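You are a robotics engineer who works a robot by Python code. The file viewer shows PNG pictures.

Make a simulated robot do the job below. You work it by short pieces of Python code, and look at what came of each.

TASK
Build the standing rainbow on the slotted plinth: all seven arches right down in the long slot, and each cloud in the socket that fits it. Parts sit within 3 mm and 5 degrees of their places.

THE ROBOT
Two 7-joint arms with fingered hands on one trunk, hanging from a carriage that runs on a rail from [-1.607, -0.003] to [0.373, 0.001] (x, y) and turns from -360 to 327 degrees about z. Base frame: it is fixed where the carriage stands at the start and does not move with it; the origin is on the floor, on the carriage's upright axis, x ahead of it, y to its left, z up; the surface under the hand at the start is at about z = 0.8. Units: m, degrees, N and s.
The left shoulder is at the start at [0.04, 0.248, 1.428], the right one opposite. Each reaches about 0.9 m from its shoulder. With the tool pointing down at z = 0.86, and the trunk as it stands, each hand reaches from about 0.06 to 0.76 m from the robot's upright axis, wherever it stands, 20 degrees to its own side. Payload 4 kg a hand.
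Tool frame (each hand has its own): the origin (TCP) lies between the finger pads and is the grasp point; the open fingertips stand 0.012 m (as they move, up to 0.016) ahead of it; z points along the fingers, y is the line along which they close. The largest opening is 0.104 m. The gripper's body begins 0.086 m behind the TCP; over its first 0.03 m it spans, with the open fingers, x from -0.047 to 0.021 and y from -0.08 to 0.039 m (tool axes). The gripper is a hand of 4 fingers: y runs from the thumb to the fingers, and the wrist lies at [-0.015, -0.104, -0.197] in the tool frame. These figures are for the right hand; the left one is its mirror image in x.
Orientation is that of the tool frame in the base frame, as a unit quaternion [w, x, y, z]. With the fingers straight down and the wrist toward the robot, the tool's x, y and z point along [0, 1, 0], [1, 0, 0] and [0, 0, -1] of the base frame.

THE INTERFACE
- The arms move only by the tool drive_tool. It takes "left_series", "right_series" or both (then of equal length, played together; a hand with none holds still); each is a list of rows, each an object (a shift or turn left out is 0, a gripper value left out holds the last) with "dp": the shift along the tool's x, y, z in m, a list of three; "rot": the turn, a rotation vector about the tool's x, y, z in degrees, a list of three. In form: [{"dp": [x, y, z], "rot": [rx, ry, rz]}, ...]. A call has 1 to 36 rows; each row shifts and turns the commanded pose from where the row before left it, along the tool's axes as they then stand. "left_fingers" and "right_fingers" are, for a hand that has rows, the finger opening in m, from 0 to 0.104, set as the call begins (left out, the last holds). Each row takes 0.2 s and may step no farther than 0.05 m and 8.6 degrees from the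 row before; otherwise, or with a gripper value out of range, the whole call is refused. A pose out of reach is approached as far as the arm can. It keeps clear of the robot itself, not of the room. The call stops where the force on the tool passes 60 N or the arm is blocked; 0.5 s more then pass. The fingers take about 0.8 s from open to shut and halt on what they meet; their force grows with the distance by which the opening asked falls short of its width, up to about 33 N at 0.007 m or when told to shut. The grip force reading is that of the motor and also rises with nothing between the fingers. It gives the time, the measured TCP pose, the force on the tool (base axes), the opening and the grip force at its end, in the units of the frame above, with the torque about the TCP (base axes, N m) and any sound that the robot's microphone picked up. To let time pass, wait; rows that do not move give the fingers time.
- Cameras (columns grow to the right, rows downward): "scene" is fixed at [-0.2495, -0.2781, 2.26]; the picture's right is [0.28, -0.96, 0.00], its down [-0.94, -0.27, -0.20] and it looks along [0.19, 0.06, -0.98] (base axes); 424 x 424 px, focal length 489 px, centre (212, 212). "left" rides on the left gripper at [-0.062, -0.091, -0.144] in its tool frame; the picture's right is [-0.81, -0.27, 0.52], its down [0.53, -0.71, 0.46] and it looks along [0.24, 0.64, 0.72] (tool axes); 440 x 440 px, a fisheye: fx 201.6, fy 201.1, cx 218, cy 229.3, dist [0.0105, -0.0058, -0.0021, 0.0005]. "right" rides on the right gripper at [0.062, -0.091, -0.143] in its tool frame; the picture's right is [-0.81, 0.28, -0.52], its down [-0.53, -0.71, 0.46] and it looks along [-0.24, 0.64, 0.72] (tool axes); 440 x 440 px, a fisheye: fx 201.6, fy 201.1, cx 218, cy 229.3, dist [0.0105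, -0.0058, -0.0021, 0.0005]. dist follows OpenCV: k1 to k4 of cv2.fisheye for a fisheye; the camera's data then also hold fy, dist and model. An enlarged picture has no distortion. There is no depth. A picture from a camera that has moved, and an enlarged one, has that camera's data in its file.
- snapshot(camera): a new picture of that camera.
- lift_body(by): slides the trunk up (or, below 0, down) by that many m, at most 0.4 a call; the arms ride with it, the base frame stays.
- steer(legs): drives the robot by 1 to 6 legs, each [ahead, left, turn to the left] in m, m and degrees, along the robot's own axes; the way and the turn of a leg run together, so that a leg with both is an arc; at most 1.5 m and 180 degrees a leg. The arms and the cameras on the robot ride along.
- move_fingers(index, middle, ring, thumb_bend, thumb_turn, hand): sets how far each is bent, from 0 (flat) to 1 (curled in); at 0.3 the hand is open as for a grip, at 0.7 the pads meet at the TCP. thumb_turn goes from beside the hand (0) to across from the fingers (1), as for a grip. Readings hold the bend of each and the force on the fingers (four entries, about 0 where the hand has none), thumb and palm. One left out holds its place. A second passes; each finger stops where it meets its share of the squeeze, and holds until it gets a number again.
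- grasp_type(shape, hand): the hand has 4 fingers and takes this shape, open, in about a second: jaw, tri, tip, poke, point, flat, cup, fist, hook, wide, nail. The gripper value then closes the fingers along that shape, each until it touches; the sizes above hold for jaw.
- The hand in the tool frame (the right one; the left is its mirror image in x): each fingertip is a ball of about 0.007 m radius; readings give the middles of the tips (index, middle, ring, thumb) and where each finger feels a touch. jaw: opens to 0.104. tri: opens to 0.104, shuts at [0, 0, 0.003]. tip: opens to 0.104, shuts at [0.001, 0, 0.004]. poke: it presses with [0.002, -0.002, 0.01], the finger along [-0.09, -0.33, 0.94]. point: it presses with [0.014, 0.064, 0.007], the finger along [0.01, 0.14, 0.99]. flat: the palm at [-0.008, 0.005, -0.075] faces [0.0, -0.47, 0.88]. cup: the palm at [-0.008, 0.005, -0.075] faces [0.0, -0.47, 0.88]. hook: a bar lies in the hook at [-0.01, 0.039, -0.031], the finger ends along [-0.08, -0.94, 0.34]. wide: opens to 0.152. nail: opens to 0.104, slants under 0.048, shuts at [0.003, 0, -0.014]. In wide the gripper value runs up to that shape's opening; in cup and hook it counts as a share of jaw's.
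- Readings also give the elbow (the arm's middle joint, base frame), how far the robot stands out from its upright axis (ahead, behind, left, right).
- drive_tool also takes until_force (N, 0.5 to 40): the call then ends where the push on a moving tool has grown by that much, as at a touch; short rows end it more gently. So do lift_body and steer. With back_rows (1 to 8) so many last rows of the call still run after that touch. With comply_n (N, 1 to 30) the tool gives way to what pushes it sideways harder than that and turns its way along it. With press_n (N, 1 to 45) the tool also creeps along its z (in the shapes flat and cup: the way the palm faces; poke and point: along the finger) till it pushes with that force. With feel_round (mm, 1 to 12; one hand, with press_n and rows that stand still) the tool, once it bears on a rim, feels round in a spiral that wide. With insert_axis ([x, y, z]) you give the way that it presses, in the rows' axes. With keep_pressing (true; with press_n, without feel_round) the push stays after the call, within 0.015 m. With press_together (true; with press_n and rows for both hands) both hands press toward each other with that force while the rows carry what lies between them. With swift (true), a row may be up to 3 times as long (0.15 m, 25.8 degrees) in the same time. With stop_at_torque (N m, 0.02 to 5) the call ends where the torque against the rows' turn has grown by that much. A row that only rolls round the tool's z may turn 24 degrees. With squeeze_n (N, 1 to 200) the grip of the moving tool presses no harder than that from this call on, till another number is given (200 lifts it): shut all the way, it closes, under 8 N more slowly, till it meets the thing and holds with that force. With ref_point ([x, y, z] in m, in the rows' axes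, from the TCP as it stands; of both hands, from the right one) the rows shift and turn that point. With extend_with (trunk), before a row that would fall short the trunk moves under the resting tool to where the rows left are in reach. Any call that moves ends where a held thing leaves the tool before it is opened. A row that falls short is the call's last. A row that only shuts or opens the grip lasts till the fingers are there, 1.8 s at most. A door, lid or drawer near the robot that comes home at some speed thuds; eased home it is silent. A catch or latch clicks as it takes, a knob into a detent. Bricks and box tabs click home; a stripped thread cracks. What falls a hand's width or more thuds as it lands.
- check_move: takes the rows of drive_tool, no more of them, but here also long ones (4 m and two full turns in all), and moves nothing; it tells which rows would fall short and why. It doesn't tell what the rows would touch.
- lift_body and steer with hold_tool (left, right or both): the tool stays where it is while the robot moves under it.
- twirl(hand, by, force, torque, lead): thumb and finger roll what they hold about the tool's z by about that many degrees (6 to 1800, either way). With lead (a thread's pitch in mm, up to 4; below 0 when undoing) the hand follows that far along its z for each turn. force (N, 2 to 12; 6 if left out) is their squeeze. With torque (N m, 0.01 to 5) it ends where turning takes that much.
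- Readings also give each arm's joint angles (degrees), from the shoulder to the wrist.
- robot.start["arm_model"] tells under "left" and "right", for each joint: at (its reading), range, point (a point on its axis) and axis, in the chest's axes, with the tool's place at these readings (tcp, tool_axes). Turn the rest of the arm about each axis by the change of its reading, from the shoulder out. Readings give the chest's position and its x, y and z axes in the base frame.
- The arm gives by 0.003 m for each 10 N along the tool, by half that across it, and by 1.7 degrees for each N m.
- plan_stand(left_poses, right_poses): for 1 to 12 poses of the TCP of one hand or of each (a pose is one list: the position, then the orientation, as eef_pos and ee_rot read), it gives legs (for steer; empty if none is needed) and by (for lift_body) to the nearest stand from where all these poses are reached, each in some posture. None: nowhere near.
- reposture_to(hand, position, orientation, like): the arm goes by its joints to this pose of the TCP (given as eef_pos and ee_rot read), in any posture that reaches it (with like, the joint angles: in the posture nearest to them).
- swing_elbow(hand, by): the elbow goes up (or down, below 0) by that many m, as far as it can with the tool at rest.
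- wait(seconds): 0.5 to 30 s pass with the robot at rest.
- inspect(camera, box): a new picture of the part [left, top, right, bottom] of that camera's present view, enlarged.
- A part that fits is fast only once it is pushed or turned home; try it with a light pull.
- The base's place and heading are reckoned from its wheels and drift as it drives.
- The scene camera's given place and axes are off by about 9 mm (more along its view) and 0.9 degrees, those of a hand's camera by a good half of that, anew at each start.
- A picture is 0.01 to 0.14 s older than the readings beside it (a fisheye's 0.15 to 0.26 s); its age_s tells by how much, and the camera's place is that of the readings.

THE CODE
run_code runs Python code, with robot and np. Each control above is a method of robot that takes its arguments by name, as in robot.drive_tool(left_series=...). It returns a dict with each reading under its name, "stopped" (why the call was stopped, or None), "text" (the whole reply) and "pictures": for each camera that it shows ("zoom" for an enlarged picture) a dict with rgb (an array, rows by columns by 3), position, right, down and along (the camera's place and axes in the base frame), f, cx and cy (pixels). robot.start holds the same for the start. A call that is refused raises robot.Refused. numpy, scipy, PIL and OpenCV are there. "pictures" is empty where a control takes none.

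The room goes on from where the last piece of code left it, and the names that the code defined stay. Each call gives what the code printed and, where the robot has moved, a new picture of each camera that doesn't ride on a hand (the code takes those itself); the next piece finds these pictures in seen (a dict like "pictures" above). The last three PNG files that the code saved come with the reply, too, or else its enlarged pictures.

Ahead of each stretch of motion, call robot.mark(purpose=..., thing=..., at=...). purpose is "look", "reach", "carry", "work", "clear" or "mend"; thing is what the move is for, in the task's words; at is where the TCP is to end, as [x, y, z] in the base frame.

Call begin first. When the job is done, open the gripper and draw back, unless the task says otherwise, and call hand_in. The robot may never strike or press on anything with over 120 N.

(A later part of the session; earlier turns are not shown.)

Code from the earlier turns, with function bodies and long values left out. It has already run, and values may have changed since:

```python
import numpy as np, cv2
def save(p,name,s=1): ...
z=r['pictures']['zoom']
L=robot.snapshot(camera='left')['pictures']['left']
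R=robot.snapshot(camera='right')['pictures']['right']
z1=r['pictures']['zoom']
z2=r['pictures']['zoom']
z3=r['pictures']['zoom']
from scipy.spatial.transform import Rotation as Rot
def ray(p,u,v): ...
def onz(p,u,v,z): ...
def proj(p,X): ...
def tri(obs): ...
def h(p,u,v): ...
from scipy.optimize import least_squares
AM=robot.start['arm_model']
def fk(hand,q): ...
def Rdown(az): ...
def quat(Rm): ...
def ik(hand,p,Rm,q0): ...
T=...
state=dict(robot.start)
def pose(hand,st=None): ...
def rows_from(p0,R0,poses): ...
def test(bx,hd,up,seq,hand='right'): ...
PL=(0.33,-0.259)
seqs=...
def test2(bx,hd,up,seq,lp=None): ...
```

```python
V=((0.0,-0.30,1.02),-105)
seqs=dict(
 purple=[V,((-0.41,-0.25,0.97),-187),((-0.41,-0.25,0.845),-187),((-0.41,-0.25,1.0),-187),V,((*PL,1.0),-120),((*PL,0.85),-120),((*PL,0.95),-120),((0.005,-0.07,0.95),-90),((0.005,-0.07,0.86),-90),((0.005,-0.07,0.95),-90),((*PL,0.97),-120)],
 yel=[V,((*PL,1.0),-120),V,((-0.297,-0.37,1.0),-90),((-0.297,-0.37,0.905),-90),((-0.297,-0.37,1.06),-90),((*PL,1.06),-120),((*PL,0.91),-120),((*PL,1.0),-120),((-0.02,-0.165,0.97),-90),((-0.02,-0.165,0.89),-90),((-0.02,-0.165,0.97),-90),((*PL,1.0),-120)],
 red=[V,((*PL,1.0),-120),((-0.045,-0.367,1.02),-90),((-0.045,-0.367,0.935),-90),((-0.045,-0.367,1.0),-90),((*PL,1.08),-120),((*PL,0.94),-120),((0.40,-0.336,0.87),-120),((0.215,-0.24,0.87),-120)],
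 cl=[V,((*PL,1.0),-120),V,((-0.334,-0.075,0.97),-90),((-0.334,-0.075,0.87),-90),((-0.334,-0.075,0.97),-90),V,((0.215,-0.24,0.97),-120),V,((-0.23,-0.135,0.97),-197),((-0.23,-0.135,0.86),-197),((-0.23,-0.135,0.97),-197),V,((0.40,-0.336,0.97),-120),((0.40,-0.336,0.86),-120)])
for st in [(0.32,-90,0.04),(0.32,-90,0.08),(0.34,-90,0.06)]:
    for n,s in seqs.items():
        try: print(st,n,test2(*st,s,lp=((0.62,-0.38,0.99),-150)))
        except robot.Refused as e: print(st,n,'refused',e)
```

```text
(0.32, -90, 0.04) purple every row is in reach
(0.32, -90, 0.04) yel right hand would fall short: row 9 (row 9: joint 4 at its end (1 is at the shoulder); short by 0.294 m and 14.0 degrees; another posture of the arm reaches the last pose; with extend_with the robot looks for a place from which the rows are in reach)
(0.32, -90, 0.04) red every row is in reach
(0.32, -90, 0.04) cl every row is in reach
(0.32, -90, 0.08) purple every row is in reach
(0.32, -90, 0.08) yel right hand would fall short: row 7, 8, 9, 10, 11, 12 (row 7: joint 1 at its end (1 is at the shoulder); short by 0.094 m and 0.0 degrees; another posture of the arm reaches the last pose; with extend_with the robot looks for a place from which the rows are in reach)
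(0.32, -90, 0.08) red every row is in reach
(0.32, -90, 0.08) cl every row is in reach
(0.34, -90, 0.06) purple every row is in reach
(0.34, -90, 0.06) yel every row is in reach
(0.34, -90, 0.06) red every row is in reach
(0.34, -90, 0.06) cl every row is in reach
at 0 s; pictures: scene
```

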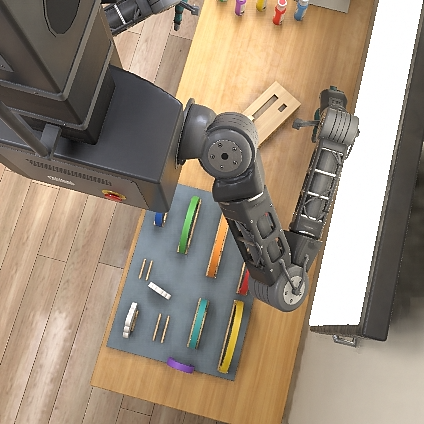

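```python
from scipy.spatial.transform import Slerp
log=[]
def upd(r):
    global state
    if 'right_eef_pos' in r: state=r; log.append({k:v for k,v in r.items() if k not in('pictures','text')})
    return r
def show(r=None,hand='right'):
    r=r or state; p,Rm=pose(hand,r)
    print(f"t={r['time_s']} stop={r['stopped']} {hand} p={p} az={np.degrees(np.arctan2(Rm[1,1],Rm[0,1])):.2f} zax={Rm[:,2]} F={r[hand+'_force']} M={r[hand+'_moment']} w={r[hand+'_gripper_width']} gf={r[hand+'_grasp_force']} ff={r[hand+'_finger forces']}\n   q={r[hand+'_joint angles']} elbow={r[hand+'_elbow']} chest={r['chest position']}")
def path(p0,R0,wps,step=0.04,rstep=7.0,blend=0.05,ease=True,n=None):
    # wps: list of (pos,R); rounded corners, eased speed
    P=[np.array(p0,float)]+[np.array(w[0],float) for w in wps]; RR=[R0]+[w[1] for w in wps]
    seg=[max(np.linalg.norm(P[i+1]-P[i])/step,np.degrees(Rot.from_matrix(RR[i].T@RR[i+1]).magnitude())/rstep,1e-6) for i in range(len(wps))]
    S=np.r_[0,np.cumsum(seg)]; sl=Slerp(S,Rot.from_matrix(np.array(RR))); PA=np.array(P)
    lin=lambda s: np.array([np.interp(s,S,PA[:,k]) for k in range(3)])
    def at(s):
        for i in range(1,len(S)-1):
            b=min(blend/step,seg[i-1]/2,seg[i]/2)
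            if b>0 and abs(s-S[i])<b:
                t=(s-S[i]+b)/(2*b); return (1-t)**2*lin(S[i]-b)+2*t*(1-t)*PA[i]+t*t*lin(S[i]+b)
        return lin(s)
    tot=S[-1]
    if n is None: n=max(1,int(np.ceil(tot+(2 if ease and tot>1 else 0))))
    w=np.ones(n)
    if ease and n>=4: w[0]=w[-1]=0.3; w[1]=w[-2]=0.7
    elif ease and n==3: w[0]=w[-1]=0.6
    ss=np.cumsum(w)/w.sum()*tot
    return [(at(min(s,tot)),sl(min(s,tot)).as_matrix()) for s in ss]
robot.mark(purpose='reach',thing='purple arch',at=[0.07,-0.25,1.03])
r=upd(robot.lift_body(by=0.06)); show(); show(hand='left')
pr,Rr=pose('right'); pl,Rl=pose('left')
PR=path(pr,Rr,[((0.25,-0.27,1.03),Rdown(0))],n=12)
PLp=path(pl,Rl,[((0.39,0.24,1.0),Rdown(-60))],n=12)
rr=rows_from(pr,Rr,PR); rl=rows_from(pl,Rl,PLp)
print(robot.check_move(right_series=rr,left_series=rl)['text'])
r=upd(robot.drive_tool(right_series=rr[:6],left_series=rl[:6])); show(); show(hand='left'); print(r['stands out'])
print(r['text'])
```

```text
t=1.3 stop=None right p=[ 0.2933 -0.4425  1.1495] az=0.00 zax=[ 0.  0. -1.] F=[-0.1, -0.1, 1.6] M=[0.0, -0.03, 0.01] w=0.1035 gf=0.0 ff=[0.0, 0.0, 0.0, 0.0, 0.0, 0.0]
   q=[-49.9, 27.6, 43.8, 139.5, 51.4, -65.2, -2.8] elbow=[-0.1577, -0.4157, 1.2909] chest=[-0.0003, 0.0014, 1.4869]
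t=1.3 stop=None left p=[ 0.507  -0.0185  1.1397] az=0.00 zax=[ 0.  0. -1.] F=[-0.1, 0.3, 0.0] M=[-0.01, 0.05, 0.0] w=0.1035 gf=0.0 ff=[0.0, 0.1, 0.0, 0.0, 0.1, 0.0]
   q=[29.5, 8.2, -50.6, 103.7, -0.7, -92.7, 51.1] elbow=[0.216, 0.2727, 1.2158] chest=[-0.0003, 0.0014, 1.4869]
every row is in reach
left fingertips at the last pose, as now bent (base frame): [[0.413, 0.187, 0.997], [0.429, 0.195, 0.996], [0.444, 0.202, 1.0], [0.36, 0.291, 0.998]]
right fingertips at the last pose, as now bent (base frame): [[0.308, -0.264, 1.027], [0.309, -0.281, 1.026], [0.309, -0.298, 1.03], [0.191, -0.27, 1.028]]
t=3.3 stop=None right p=[ 0.2723 -0.3564  1.0884] az=0.00 zax=[ 0.  0. -1.] F=[0.9, 0.8, 0.3] M=[-0.02, 0.01, 0.02] w=0.1035 gf=0.1 ff=[0.1, 0.0, 0.1, 0.0, 0.0, 0.0]
   q=[-52.5, 18.0, 24.8, 143.9, 29.8, -58.2, 1.0] elbow=[-0.1848, -0.3635, 1.2808] chest=[-0.0002, 0.0013, 1.4869]
t=3.3 stop=None left p=[0.4471 0.1117 1.068 ] az=-29.84 zax=[-0.0045 -0.0003 -1.    ] F=[0.2, -0.1, 0.9] M=[0.01, 0.0, -0.01] w=0.1035 gf=0.0 ff=[0.0, 0.0, 0.0, 0.0, 0.0, 0.1]
   q=[15.6, 39.9, -44.3, 118.4, 25.2, -64.1, 24.2] elbow=[0.1305, 0.4386, 1.2435] chest=[-0.0002, 0.0013, 1.4869]
[0.526, 0.251, 0.52, 0.435]
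time_s: 3.3
left_eef_pos: [0.4471, 0.1117, 1.068]
left_ee_rot: [-0.001, 0.865, 0.501, -0.002]
left_force: [0.2, -0.1, 0.9]
left_moment: [0.01, 0.0, -0.01]
left_gripper_width: 0.1035
left_grasp_force: 0.0
left_shape: jaw
left_bend: [0.3, 0.3, 0.3, 0.3, 0.97]
left_finger forces: [0.0, 0.0, 0.0, 0.0, 0.0, 0.1]
left_fingertips: [[-0.0058, 0.0575, 0.0031], [0.0106, 0.059, 0.0046], [0.0283, 0.0598, -0.0001], [-0.0009, -0.06, 0.0018]]
left_joint angles: [15.6, 39.9, -44.3, 118.4, 25.2, -64.1, 24.2]
left_elbow: [0.1305, 0.4386, 1.2435]
right_eef_pos: [0.2723, -0.3564, 1.0884]
right_ee_rot: [0.0, 0.707, 0.707, 0.0]
right_force: [0.9, 0.8, 0.3]
right_moment: [-0.02, 0.01, 0.02]
right_gripper_width: 0.1035
right_grasp_force: 0.1
right_shape: jaw
right_bend: [0.3, 0.3, 0.3, 0.3, 0.97]
right_finger forces: [0.1, 0.0, 0.1, 0.0, 0.0, 0.0]
right_fingertips: [[0.0055, 0.0575, 0.0032], [-0.0107, 0.0591, 0.0048], [-0.028, 0.0589, 0.0001], [-0.0003, -0.0584, 0.0025]]
right_joint angles: [-52.5, 18.0, 24.8, 143.9, 29.8, -58.2, 1.0]
right_elbow: [-0.1848, -0.3635, 1.2808]
left joints allow a turn about the tool's z of: [210.0, -100.0]
right joints allow a turn about the tool's z of: [0.0, -230.0]
trunk travel left (down, up): [-0.61, 0.153]
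robot x, y, heading: [0.0027, 0.0003, -0.1]
stands out: [0.526, 0.251, 0.52, 0.435]
chest position: [-0.0002, 0.0013, 1.4869]
chest axes: [[1.0, 0.0, 0.0], [0.0, 1.0, -0.0001], [0.0, 0.0001, 1.0]]
at 3 s; pictures: scene
```

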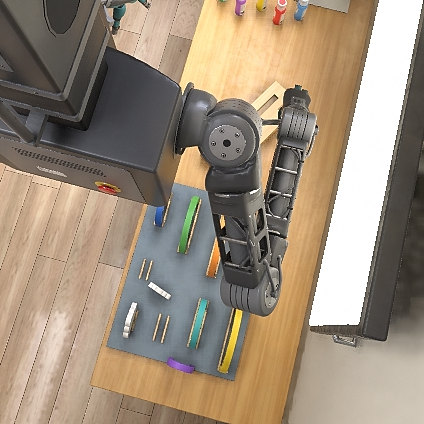

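```python
pics={}
def snap(cam,name,box=None,fn=None,s=2):
    r=robot.snapshot(camera=cam) if box is None else robot.inspect(camera=cam,box=[int(round(b)) for b in box])
    p=r['pictures'][cam if box is None else 'zoom']; p['cam']=cam
    if 'right_eef_pos' in r: upd(r)
    if cam!='scene': p['tool']=pose(cam)
    p['t']=state['time_s']; pics[name]=p
    if fn: save(p,fn,s)
    return p
snap('right','R1'); snap('right','R1z',[0,160,220,380])
r=upd(robot.drive_tool(right_series=rr[6:],left_series=rl[6:])); show(); show(hand='left'); print(r['stands out'])
import time; time.sleep(0.3)
snap('right','R2',fn='a.png'); snap('left','L2',fn='b.png'); save(pics['R1z'],'c.png',2)
```

```text
t=5.0 stop=None right p=[ 0.2503 -0.2694  1.0305] az=0.00 zax=[ 0.  0. -1.] F=[0.0, -0.2, -0.5] M=[0.01, 0.0, 0.03] w=0.1035 gf=0.0 ff=[0.0, 0.1, 0.0, 0.1, 0.1, 0.0]
   q=[-54.9, 12.8, 4.4, 141.3, 5.2, -49.6, 9.5] elbow=[-0.2031, -0.324, 1.2814] chest=[-0.0001, 0.0014, 1.4866]
t=5.0 stop=None left p=[0.3891 0.2407 1.0014] az=-59.73 zax=[ 0.0005 -0.0019 -1.    ] F=[-0.1, 0.0, 0.4] M=[-0.03, -0.01, 0.01] w=0.1035 gf=0.1 ff=[0.0, 0.0, 0.0, 0.0, 0.0, 0.0]
   q=[13.4, 65.8, -50.8, 111.0, 71.6, -34.5, -30.3] elbow=[0.0948, 0.5342, 1.3422] chest=[-0.0001, 0.0014, 1.4866]
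[0.456, 0.272, 0.614, 0.383]
at 5 s; pictures: scene, a.png, b.png, c.png
```

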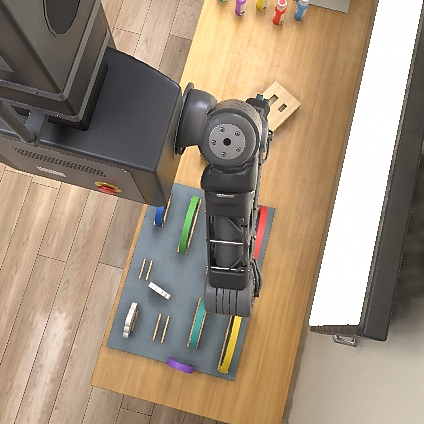

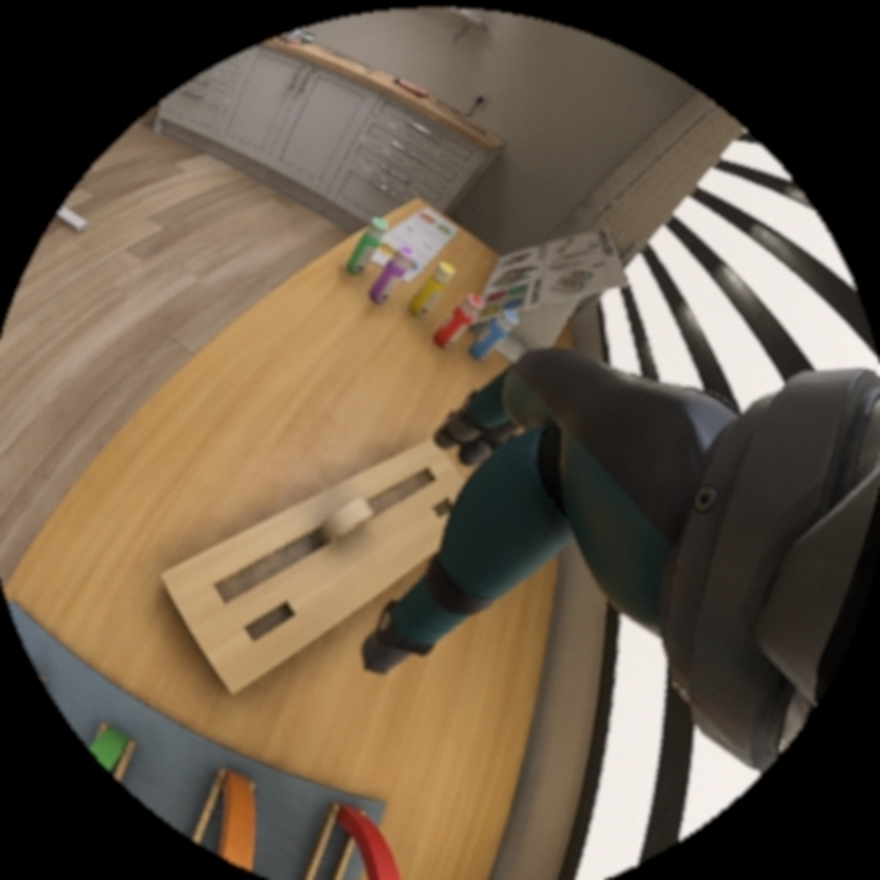

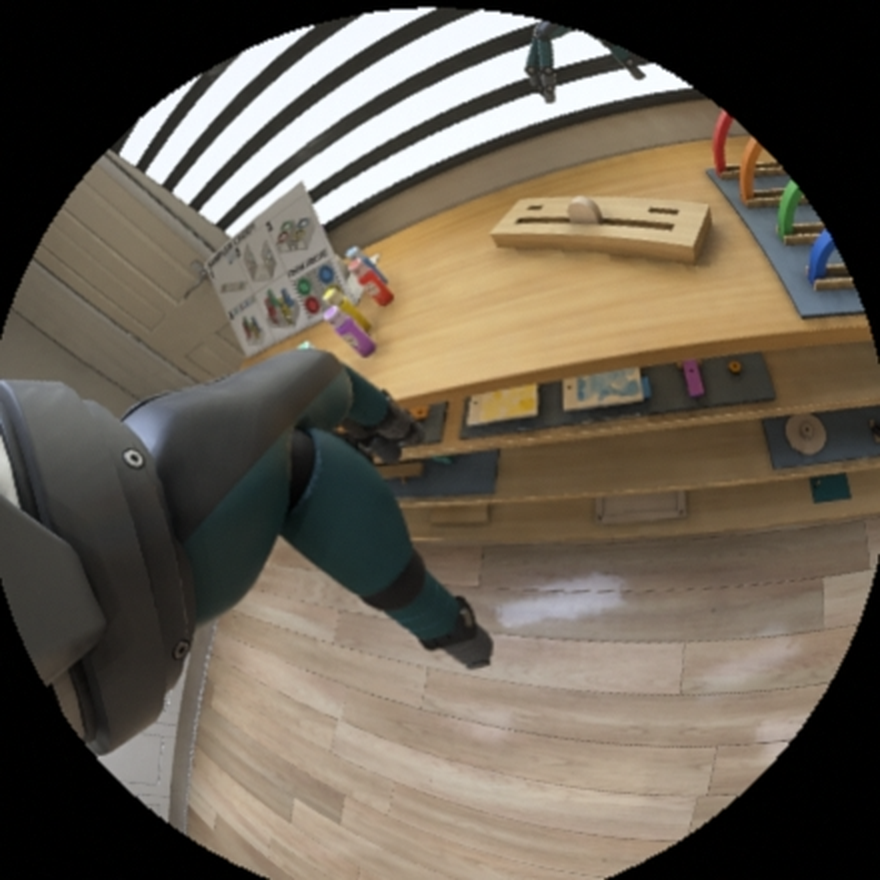

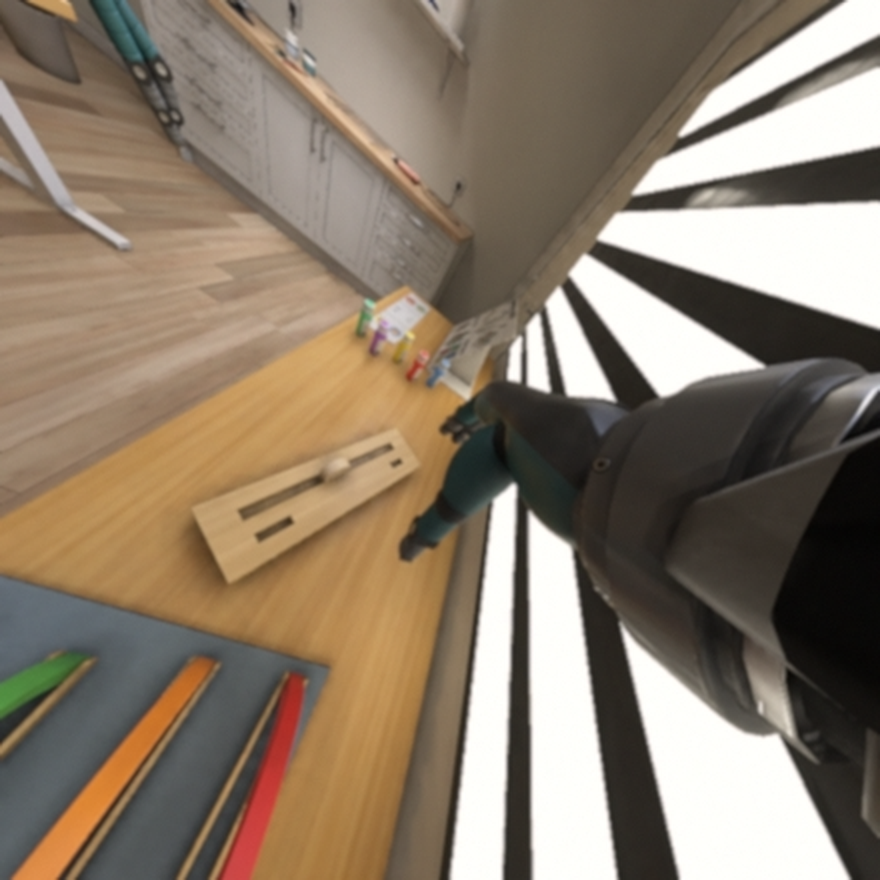

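```python
def zoomat(cam,name,X,half,fn=None,s=2):
    p=robot.snapshot(camera=cam)['pictures'][cam]
    u,v=proj(p,np.array(X,float))[0]; W=p['rgb'].shape[0]
    u=np.clip(u,half,W-half); v=np.clip(v,half,W-half)
    return snap(cam,name,[u-half,v-half,u+half,v+half],fn,s)
a=zoomat('right','R2a',(0.24,-0.21,0.825),50,'a.png')
b=zoomat('right','R2b',(0.40,-0.30,0.825),40,'b.png')
c=zoomat('left','L2a',(0.32,-0.25,0.825),62,'c.png')
for p in(a,b,c): print({k:v for k,v in p.items() if k not in('rgb','tool')})
print('sign top',tri([h(L,669,107),h(pics['R2'],626,286)]),tri([h(L,514,95),h(pics['R2'],606,228)]),tri([h(L,669,107),h(pics['L2'],301,181)]),tri([h(L,514,95),h(pics['L2'],205,262)]))
```

```text
{'position': array([ 0.1584, -0.2069,  1.1729]), 'right': array([ 0.2747, -0.8105,  0.5173]), 'down': array([-0.7136, -0.5325, -0.4553]), 'along': array([ 0.6445, -0.2441, -0.7246]), 'f': 576.8, 'cx': 561.7, 'cy': -15.3, 'age_s': 0.197, 'cam': 'right', 't': 5.0}
{'position': array([ 0.1584, -0.2069,  1.1729]), 'right': array([ 0.2747, -0.8105,  0.5173]), 'down': array([-0.7136, -0.5325, -0.4553]), 'along': array([ 0.6445, -0.2441, -0.7246]), 'f': 1054.5, 'cx': 320.6, 'cy': 125.9, 'age_s': 0.197, 'cam': 'right', 't': 5.0}
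{'position': array([0.2903, 0.2883, 1.1446]), 'right': array([-0.8375, -0.1706, -0.5191]), 'down': array([ 0.1025,  0.884 , -0.4562]), 'along': array([ 0.5367, -0.4353, -0.7228]), 'f': 215.4, 'cx': -22.2, 'cy': 461.8, 'age_s': 0.227, 'cam': 'left', 't': 5.0}
sign top (array([ 0.8245, -0.4527,  1.0545]), [np.float64(0.007681838988146321), np.float64(0.007681838988145884)]) (array([ 1.2662, -0.4577,  1.0548]), [np.float64(0.009677133305454506), np.float64(0.009677133305454775)]) (array([ 0.7983, -0.4298,  1.0736]), [np.float64(0.0014396674885154765), np.float64(0.0014396674885152375)]) (array([ 1.1869, -0.4248,  1.0798]), [np.float64(0.0008281614860679762), np.float64(0.0008281614860676557)])
at 5 s; pictures: a.png, b.png, c.png
```

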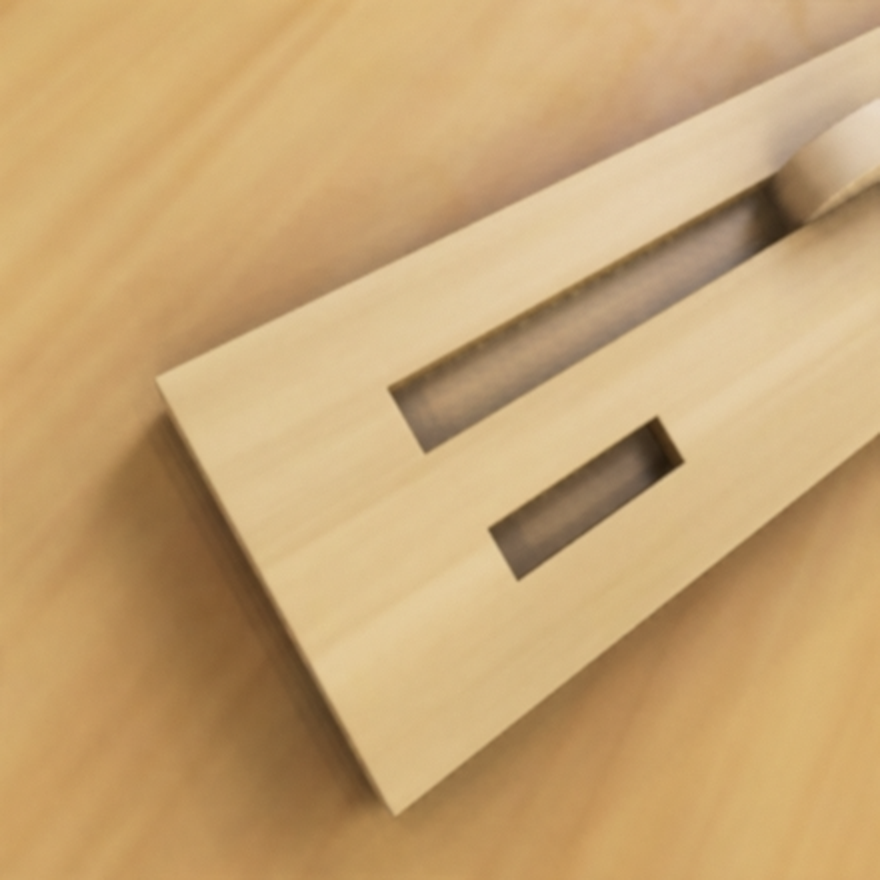

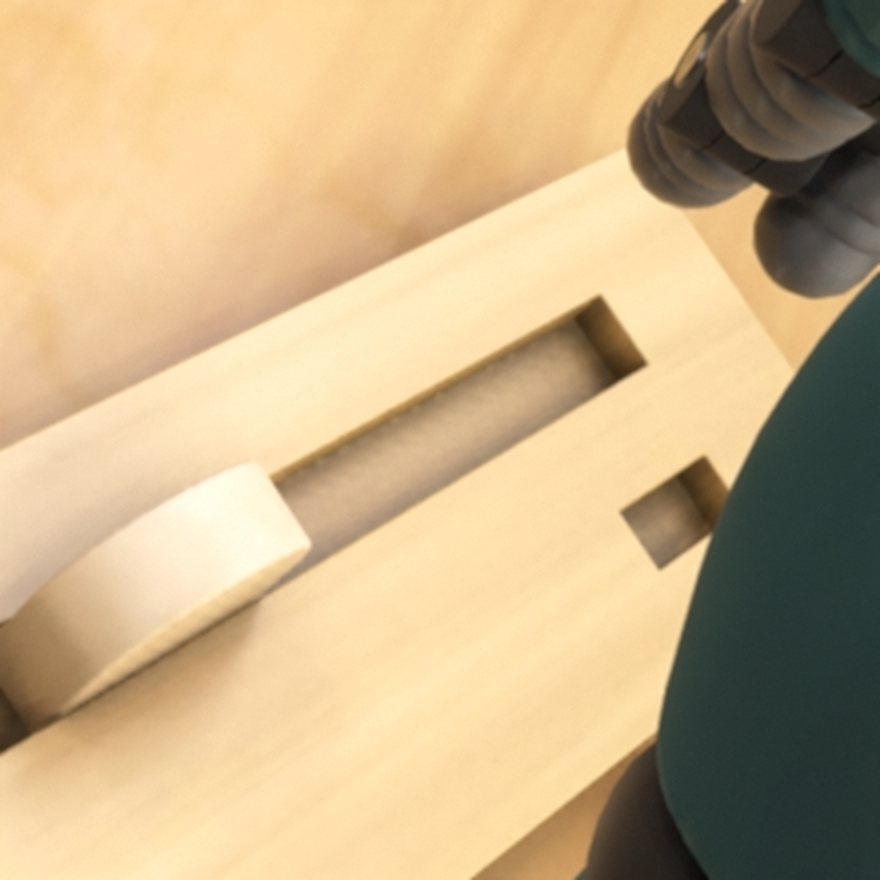

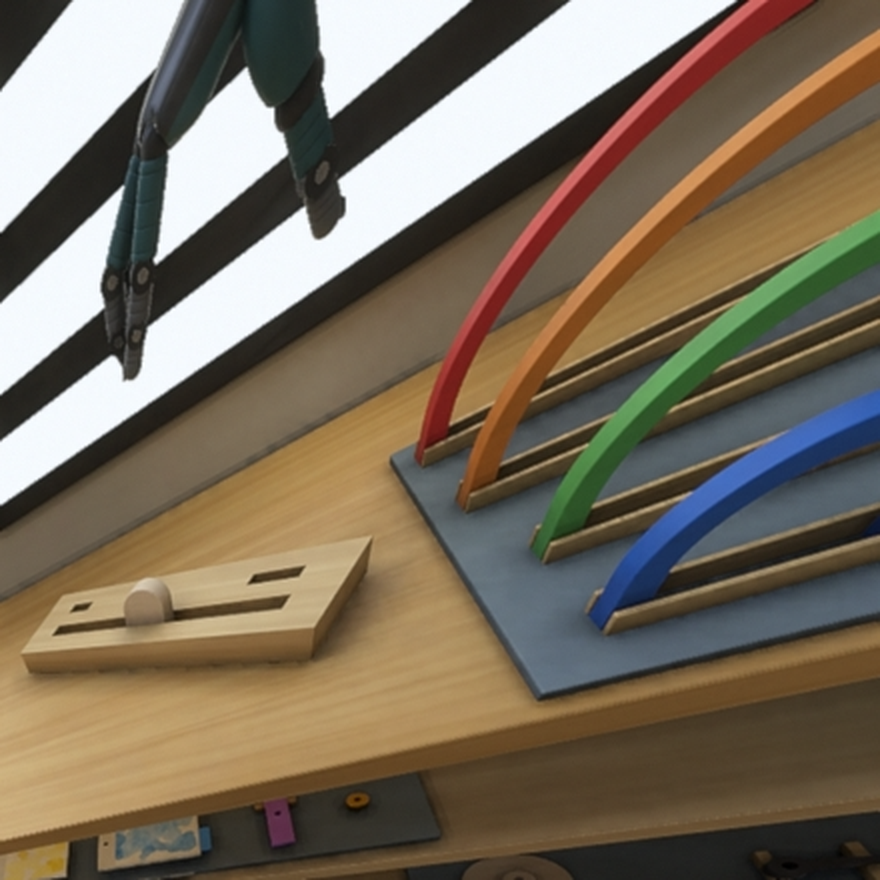

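```python
# keep a few more sharp pictures for measuring
for i,X in enumerate([(0.2,-0.19,0.825),(0.45,-0.33,0.825)]): zoomat('left',f'L2b{i}',X,36)
zoomat('right','R2c',(0.07,-0.32,0.81),45)
r=upd(robot.steer(legs=[[0,0,-90],[0,0.338,0]])); show(); show(hand='left'); print(r['stands out'],r['robot x, y, heading'])
time.sleep(0.3)
snap('right','R3',fn='a.png'); snap('left','L3',fn='b.png'); snap('scene','S3',[0,0,424,424],fn='c.png')
```

```text
t=11.2 stop=None right p=[ 0.0665 -0.2499  1.0287] az=-90.11 zax=[ 0. -0. -1.] F=[-0.4, 0.3, 0.3] M=[-0.01, -0.04, 0.0] w=0.1035 gf=0.2 ff=[0.1, 0.1, 0.0, 0.1, 0.0, 0.1]
   q=[-54.9, 12.7, 4.4, 141.3, 5.2, -49.6, 9.5] elbow=[0.0133, 0.2018, 1.2798] chest=[0.3363, 0.001, 1.4874]
t=11.2 stop=None left p=[ 0.5756 -0.3882  1.0005] az=-149.90 zax=[ 0.0007 -0.0027 -1.    ] F=[0.5, 0.1, 0.1] M=[0.02, -0.03, -0.01] w=0.1035 gf=0.1 ff=[0.0, 0.0, 0.0, 0.1, 0.0, 0.1]
   q=[13.4, 65.9, -50.7, 111.1, 71.6, -34.6, -30.2] elbow=[0.8694, -0.094, 1.3417] chest=[0.3363, 0.001, 1.4874]
[0.456, 0.272, 0.614, 0.383] [0.3373, -0.0022, -90.1]
at 11 s; pictures: scene, a.png, b.png, c.png
```

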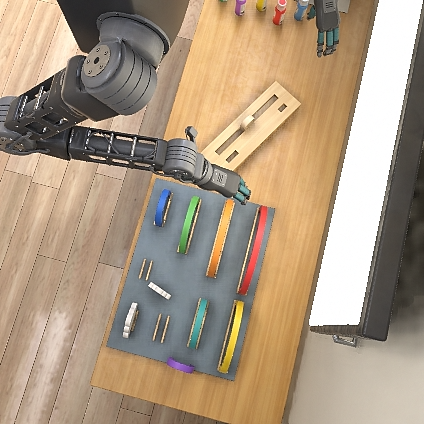

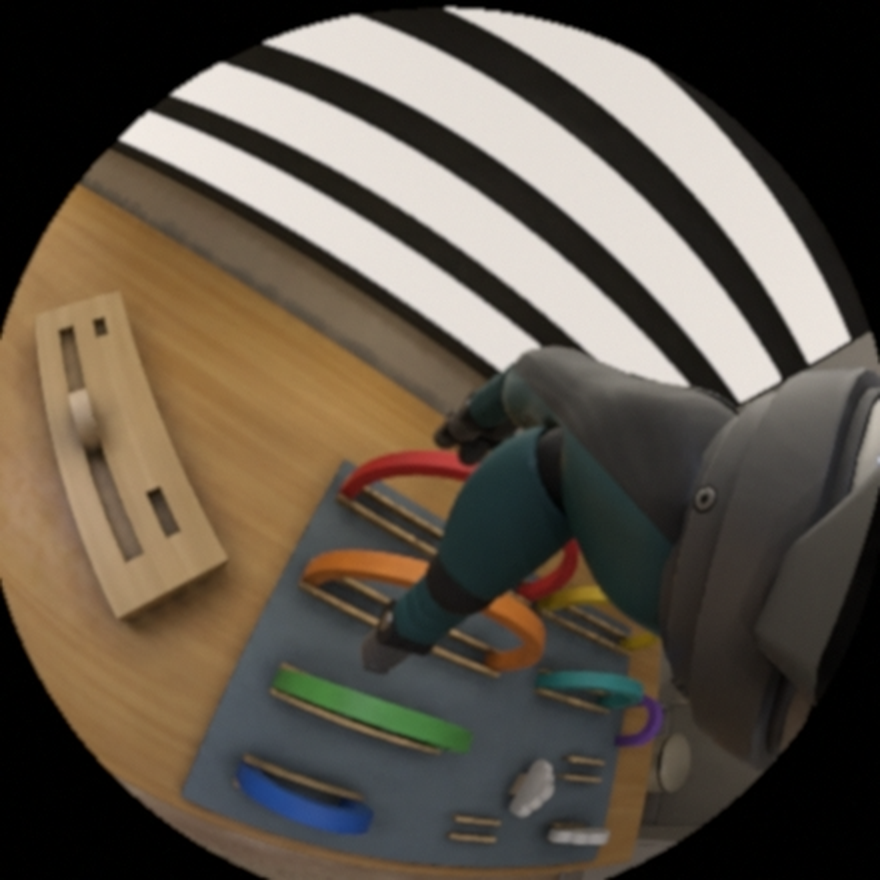

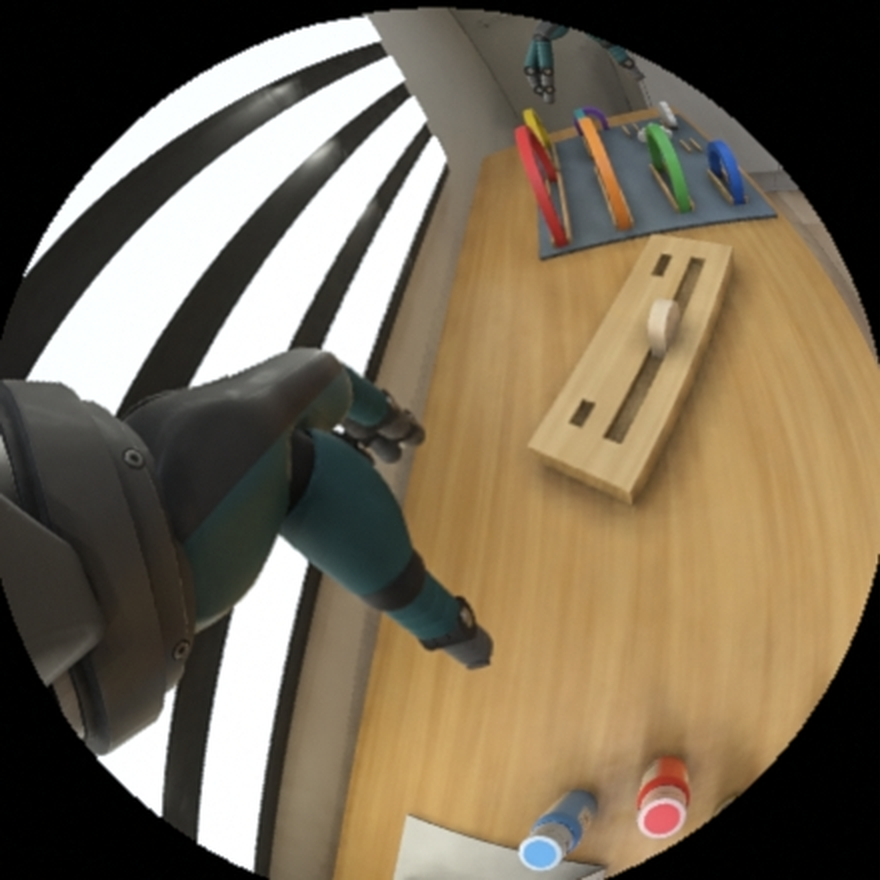

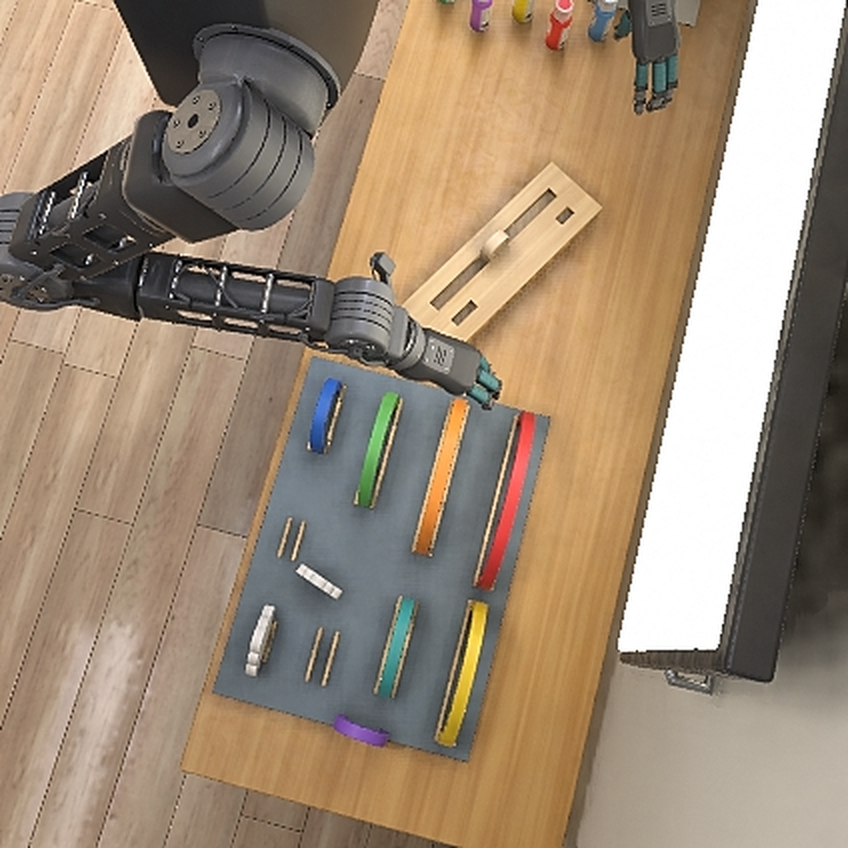

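```python
zoomat('scene','S3pl',(0.33,-0.235,0.825),56,'a.png')
zoomat('left','L3a',(0.43,-0.335,0.825),42,'b.png')
zoomat('left','L3b',(0.24,-0.21,0.825),37,'c.png')
for n in('S3pl','L3a','L3b'): print({k:v for k,v in pics[n].items() if k not in('rgb','tool')})
```

```text
{'position': array([-0.2495, -0.2781,  2.26  ]), 'right': array([ 0.2751, -0.9614,  0.    ]), 'down': array([-0.9415, -0.2694, -0.2023]), 'along': array([ 0.1945,  0.0556, -0.9793]), 'f': 1850.3, 'cx': 68.1, 'cy': 537.6, 'age_s': 0.019, 'cam': 'scene', 't': 11.2}
{'position': array([ 0.622 , -0.2905,  1.1462]), 'right': array([-0.1688,  0.8383, -0.5184]), 'down': array([ 0.884 , -0.1038, -0.4557]), 'along': array([-0.4359, -0.5353, -0.7235]), 'f': 810.0, 'cx': -196.9, 'cy': 270.9, 'age_s': 0.221, 'cam': 'left', 't': 11.2}
{'position': array([ 0.622 , -0.2905,  1.1462]), 'right': array([-0.1688,  0.8383, -0.5184]), 'down': array([ 0.884 , -0.1038, -0.4557]), 'along': array([-0.4359, -0.5353, -0.7235]), 'f': 510.6, 'cx': -269.3, 'cy': 553.8, 'age_s': 0.221, 'cam': 'left', 't': 11.2}
at 11 s; pictures: a.png, b.png, c.png
```

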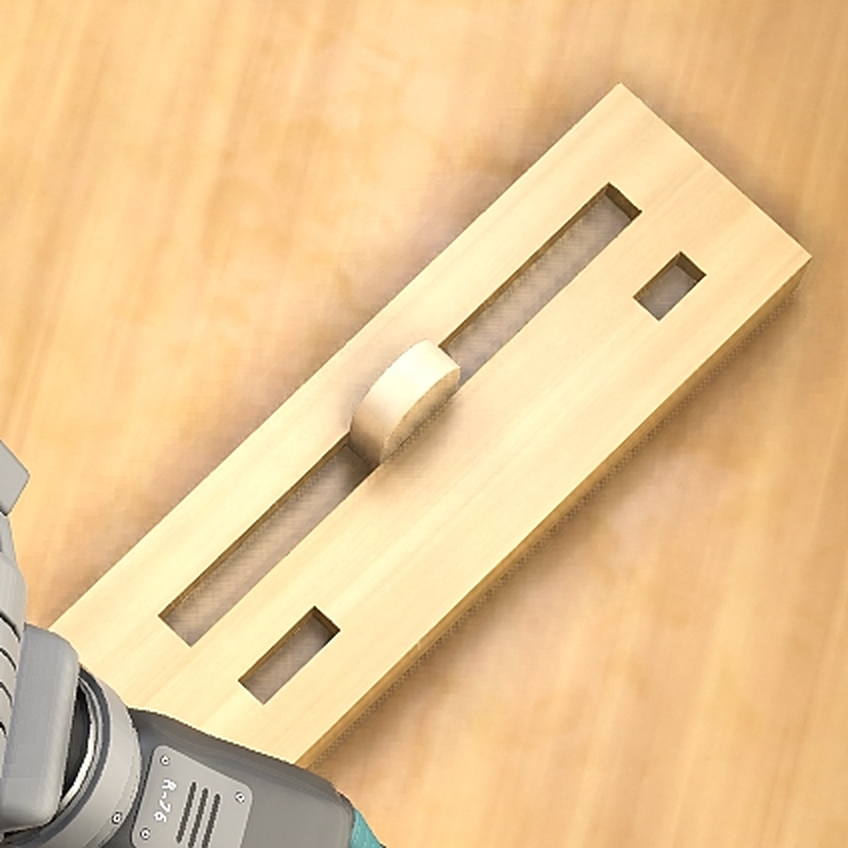

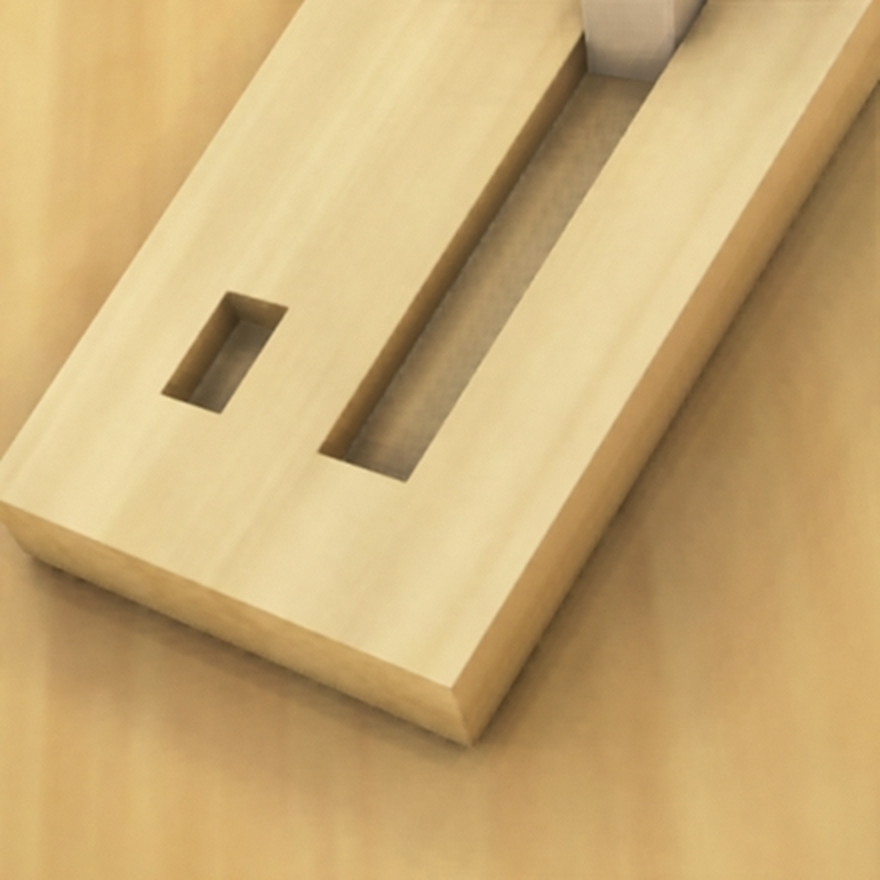

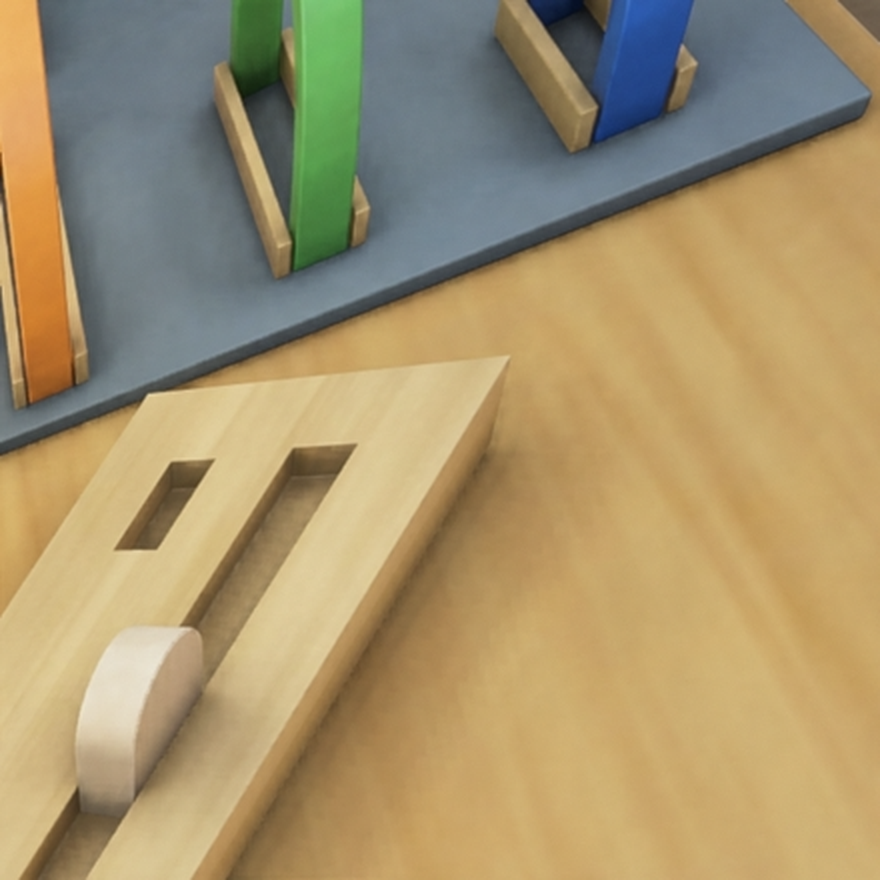

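```python
snap('right','R3cl',[235,350,315,430],'a.png')
snap('right','R3pu',[262,310,342,390],'b.png')
snap('right','R3pl',[45,230,125,310],'c.png')
for n in('R3cl','R3pu','R3pl'): print({k:v for k,v in pics[n].items() if k not in('rgb','tool')})
```

```text
{'position': array([ 0.1278, -0.1593,  1.173 ]), 'right': array([-0.8107, -0.2739,  0.5174]), 'down': array([-0.5321,  0.7136, -0.4557]), 'along': array([-0.2444, -0.6448, -0.7242]), 'f': 394.9, 'cx': 29.7, 'cy': -270.1, 'age_s': 0.191, 'cam': 'right', 't': 11.2}
{'position': array([ 0.1278, -0.1593,  1.173 ]), 'right': array([-0.8107, -0.2739,  0.5174]), 'down': array([-0.5321,  0.7136, -0.4557]), 'along': array([-0.2444, -0.6448, -0.7242]), 'f': 538.1, 'cx': -101.8, 'cy': -232.0, 'age_s': 0.191, 'cam': 'right', 't': 11.2}
{'position': array([ 0.1278, -0.1593,  1.173 ]), 'right': array([-0.8107, -0.2739,  0.5174]), 'down': array([-0.5321,  0.7136, -0.4557]), 'along': array([-0.2444, -0.6448, -0.7242]), 'f': 583.2, 'cx': 729.1, 'cy': 48.3, 'age_s': 0.191, 'cam': 'right', 't': 11.2}
at 11 s; pictures: a.png, b.png, c.png
```

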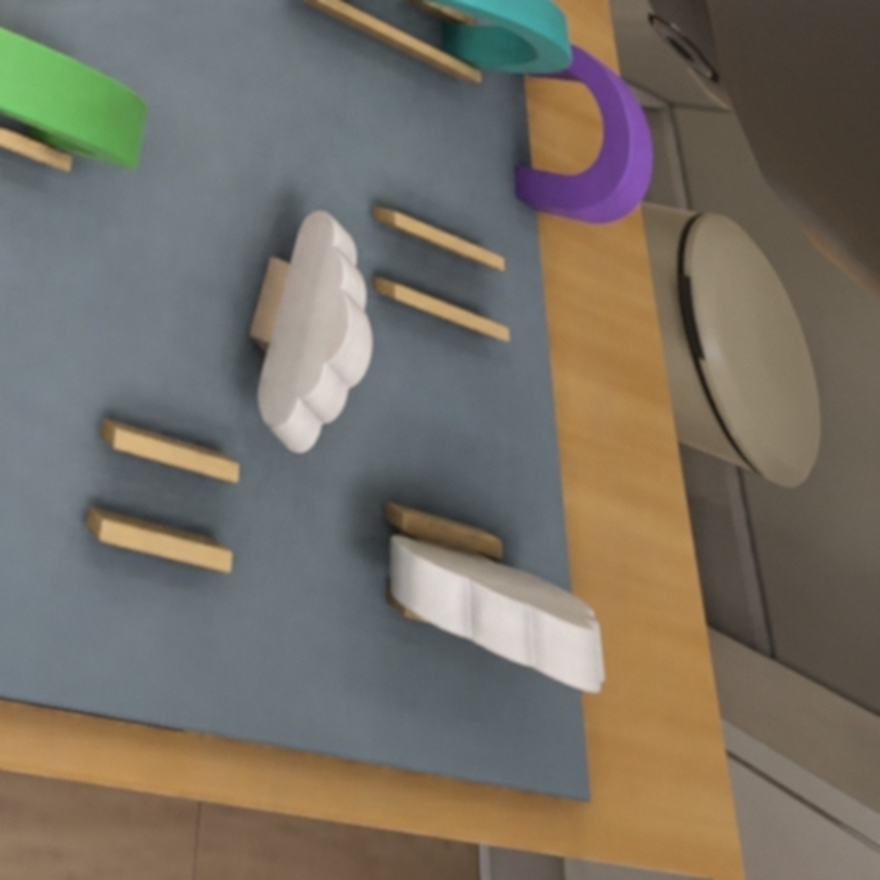

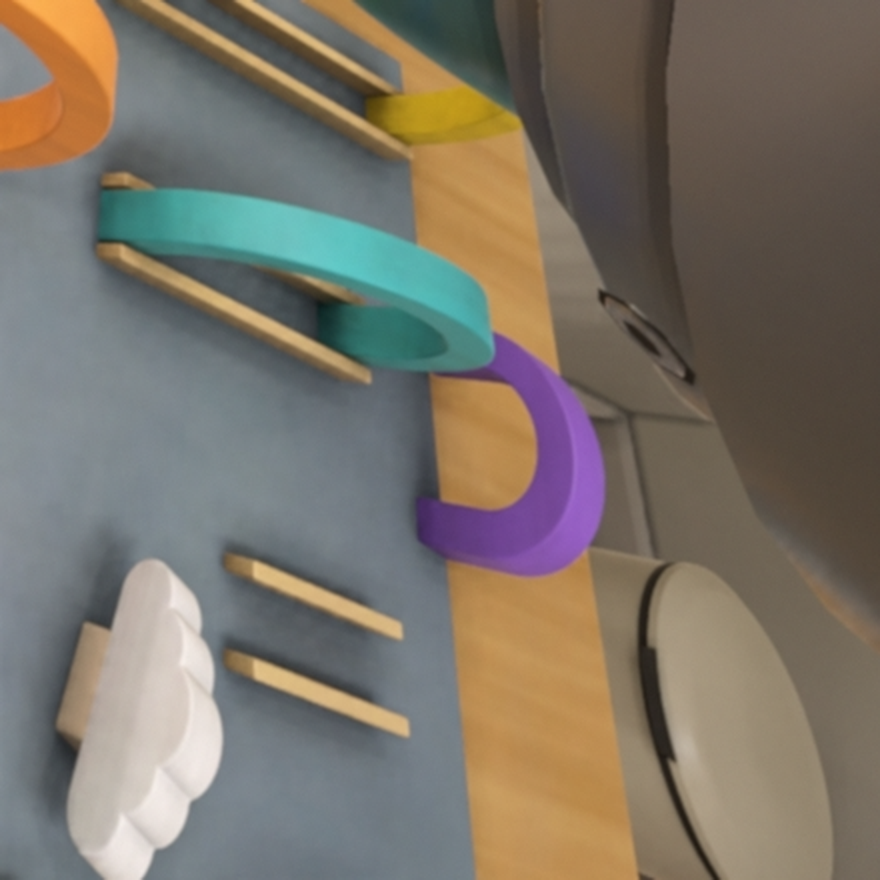

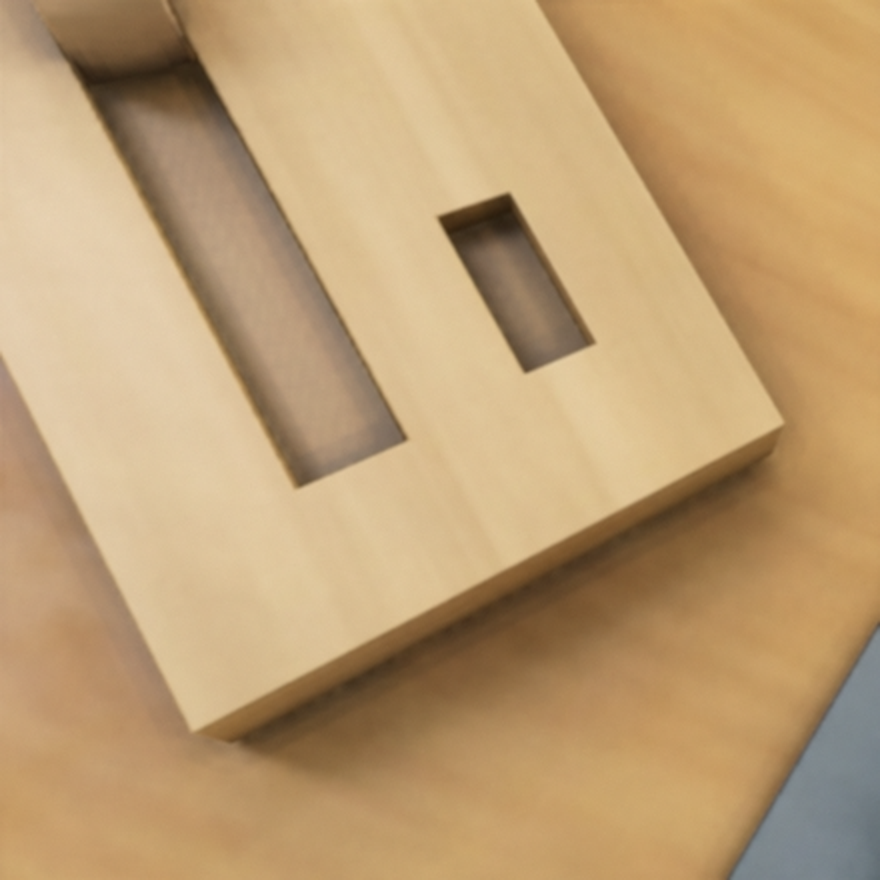

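```python
z2['cam']='right'; z2['t']=0; pics['R0z']=z2
z1['cam']='scene'; z1['t']=0; pics['S0pl']=z1
R['cam']='right'; R['t']=0; pics['R0']=R
L['cam']='left'; L['t']=0; pics['L0']=L
z['cam']='scene'; z['t']=0; pics['S0mat']=z
z3['cam']='scene'; z3['t']=0; pics['S0cl']=z3
OBS={
'S3pl':dict(A=(621,83),B=(812,259),sA=(609,183),sB=(642,213),sC=(190,646),sD=(158,615),kA=(681,252),kB=(707,275),kC=(658,321),kD=(633,297),KA=(315,605),KB=(340,630),KC=(263,703),KD=(238,680)),
'L3a':dict(A=(453,687),sA=(407,482),sB=(318,452),kA=(220,413),kB=(161,394),kC=(228,292),kD=(289,308),A0=(472,746)),
'L3b':dict(D=(510,355),C=(148,394),sD=(358,444),sC=(293,448),KD=(215,459),KC=(171,462),KB=(114,550),KA=(157,549),mNE=(871,96)),
'R3pl':dict(D=(193,733),C=(785,424),sD=(298,489),sC=(409,439),KA=(437,216),KB=(511,193),KC=(596,343),KD=(526,373),D0=(236,742)),
'R2a':dict(D=(156,378),C=(396,816),sD=(387,388),sC=(426,454),KD=(487,528),KC=(518,581),KB=(685,462),KA=(658,416)),
'R2b':dict(sA=(601,295),sB=(648,364),kA=(706,455),kD=(621,513),kC=(660,570)),
'R0z':dict(A=(597,105),B=(638,172),C=(211,376),D=(149,235),sC=(258,260),sD=(250,239),KD=(279,286),KC=(286,302),KB=(369,266),KA=(362,252),mSE=(420,535)),
'L2a':dict(C=(372,537),D=(314,628),A=(23,654),B=(62,596),D0=(311,660),mNE=(539,695),mSE=(390,458)),
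'R3cl':dict(mNW=(591,800)),
'S0cl':dict(mNW=(9,589)),
'S0mat':dict(mSW=(568,777)),
'R3pu':dict(mSW=(401,62)),
}
snap('scene','S3e',[150,160,280,290],'a.png')
snap('right','R3e',[140,200,220,280],'b.png')
snap('right','R3f',[80,330,180,430],'c.png')
```

```text
at 11 s; pictures: a.png, b.png, c.png
```

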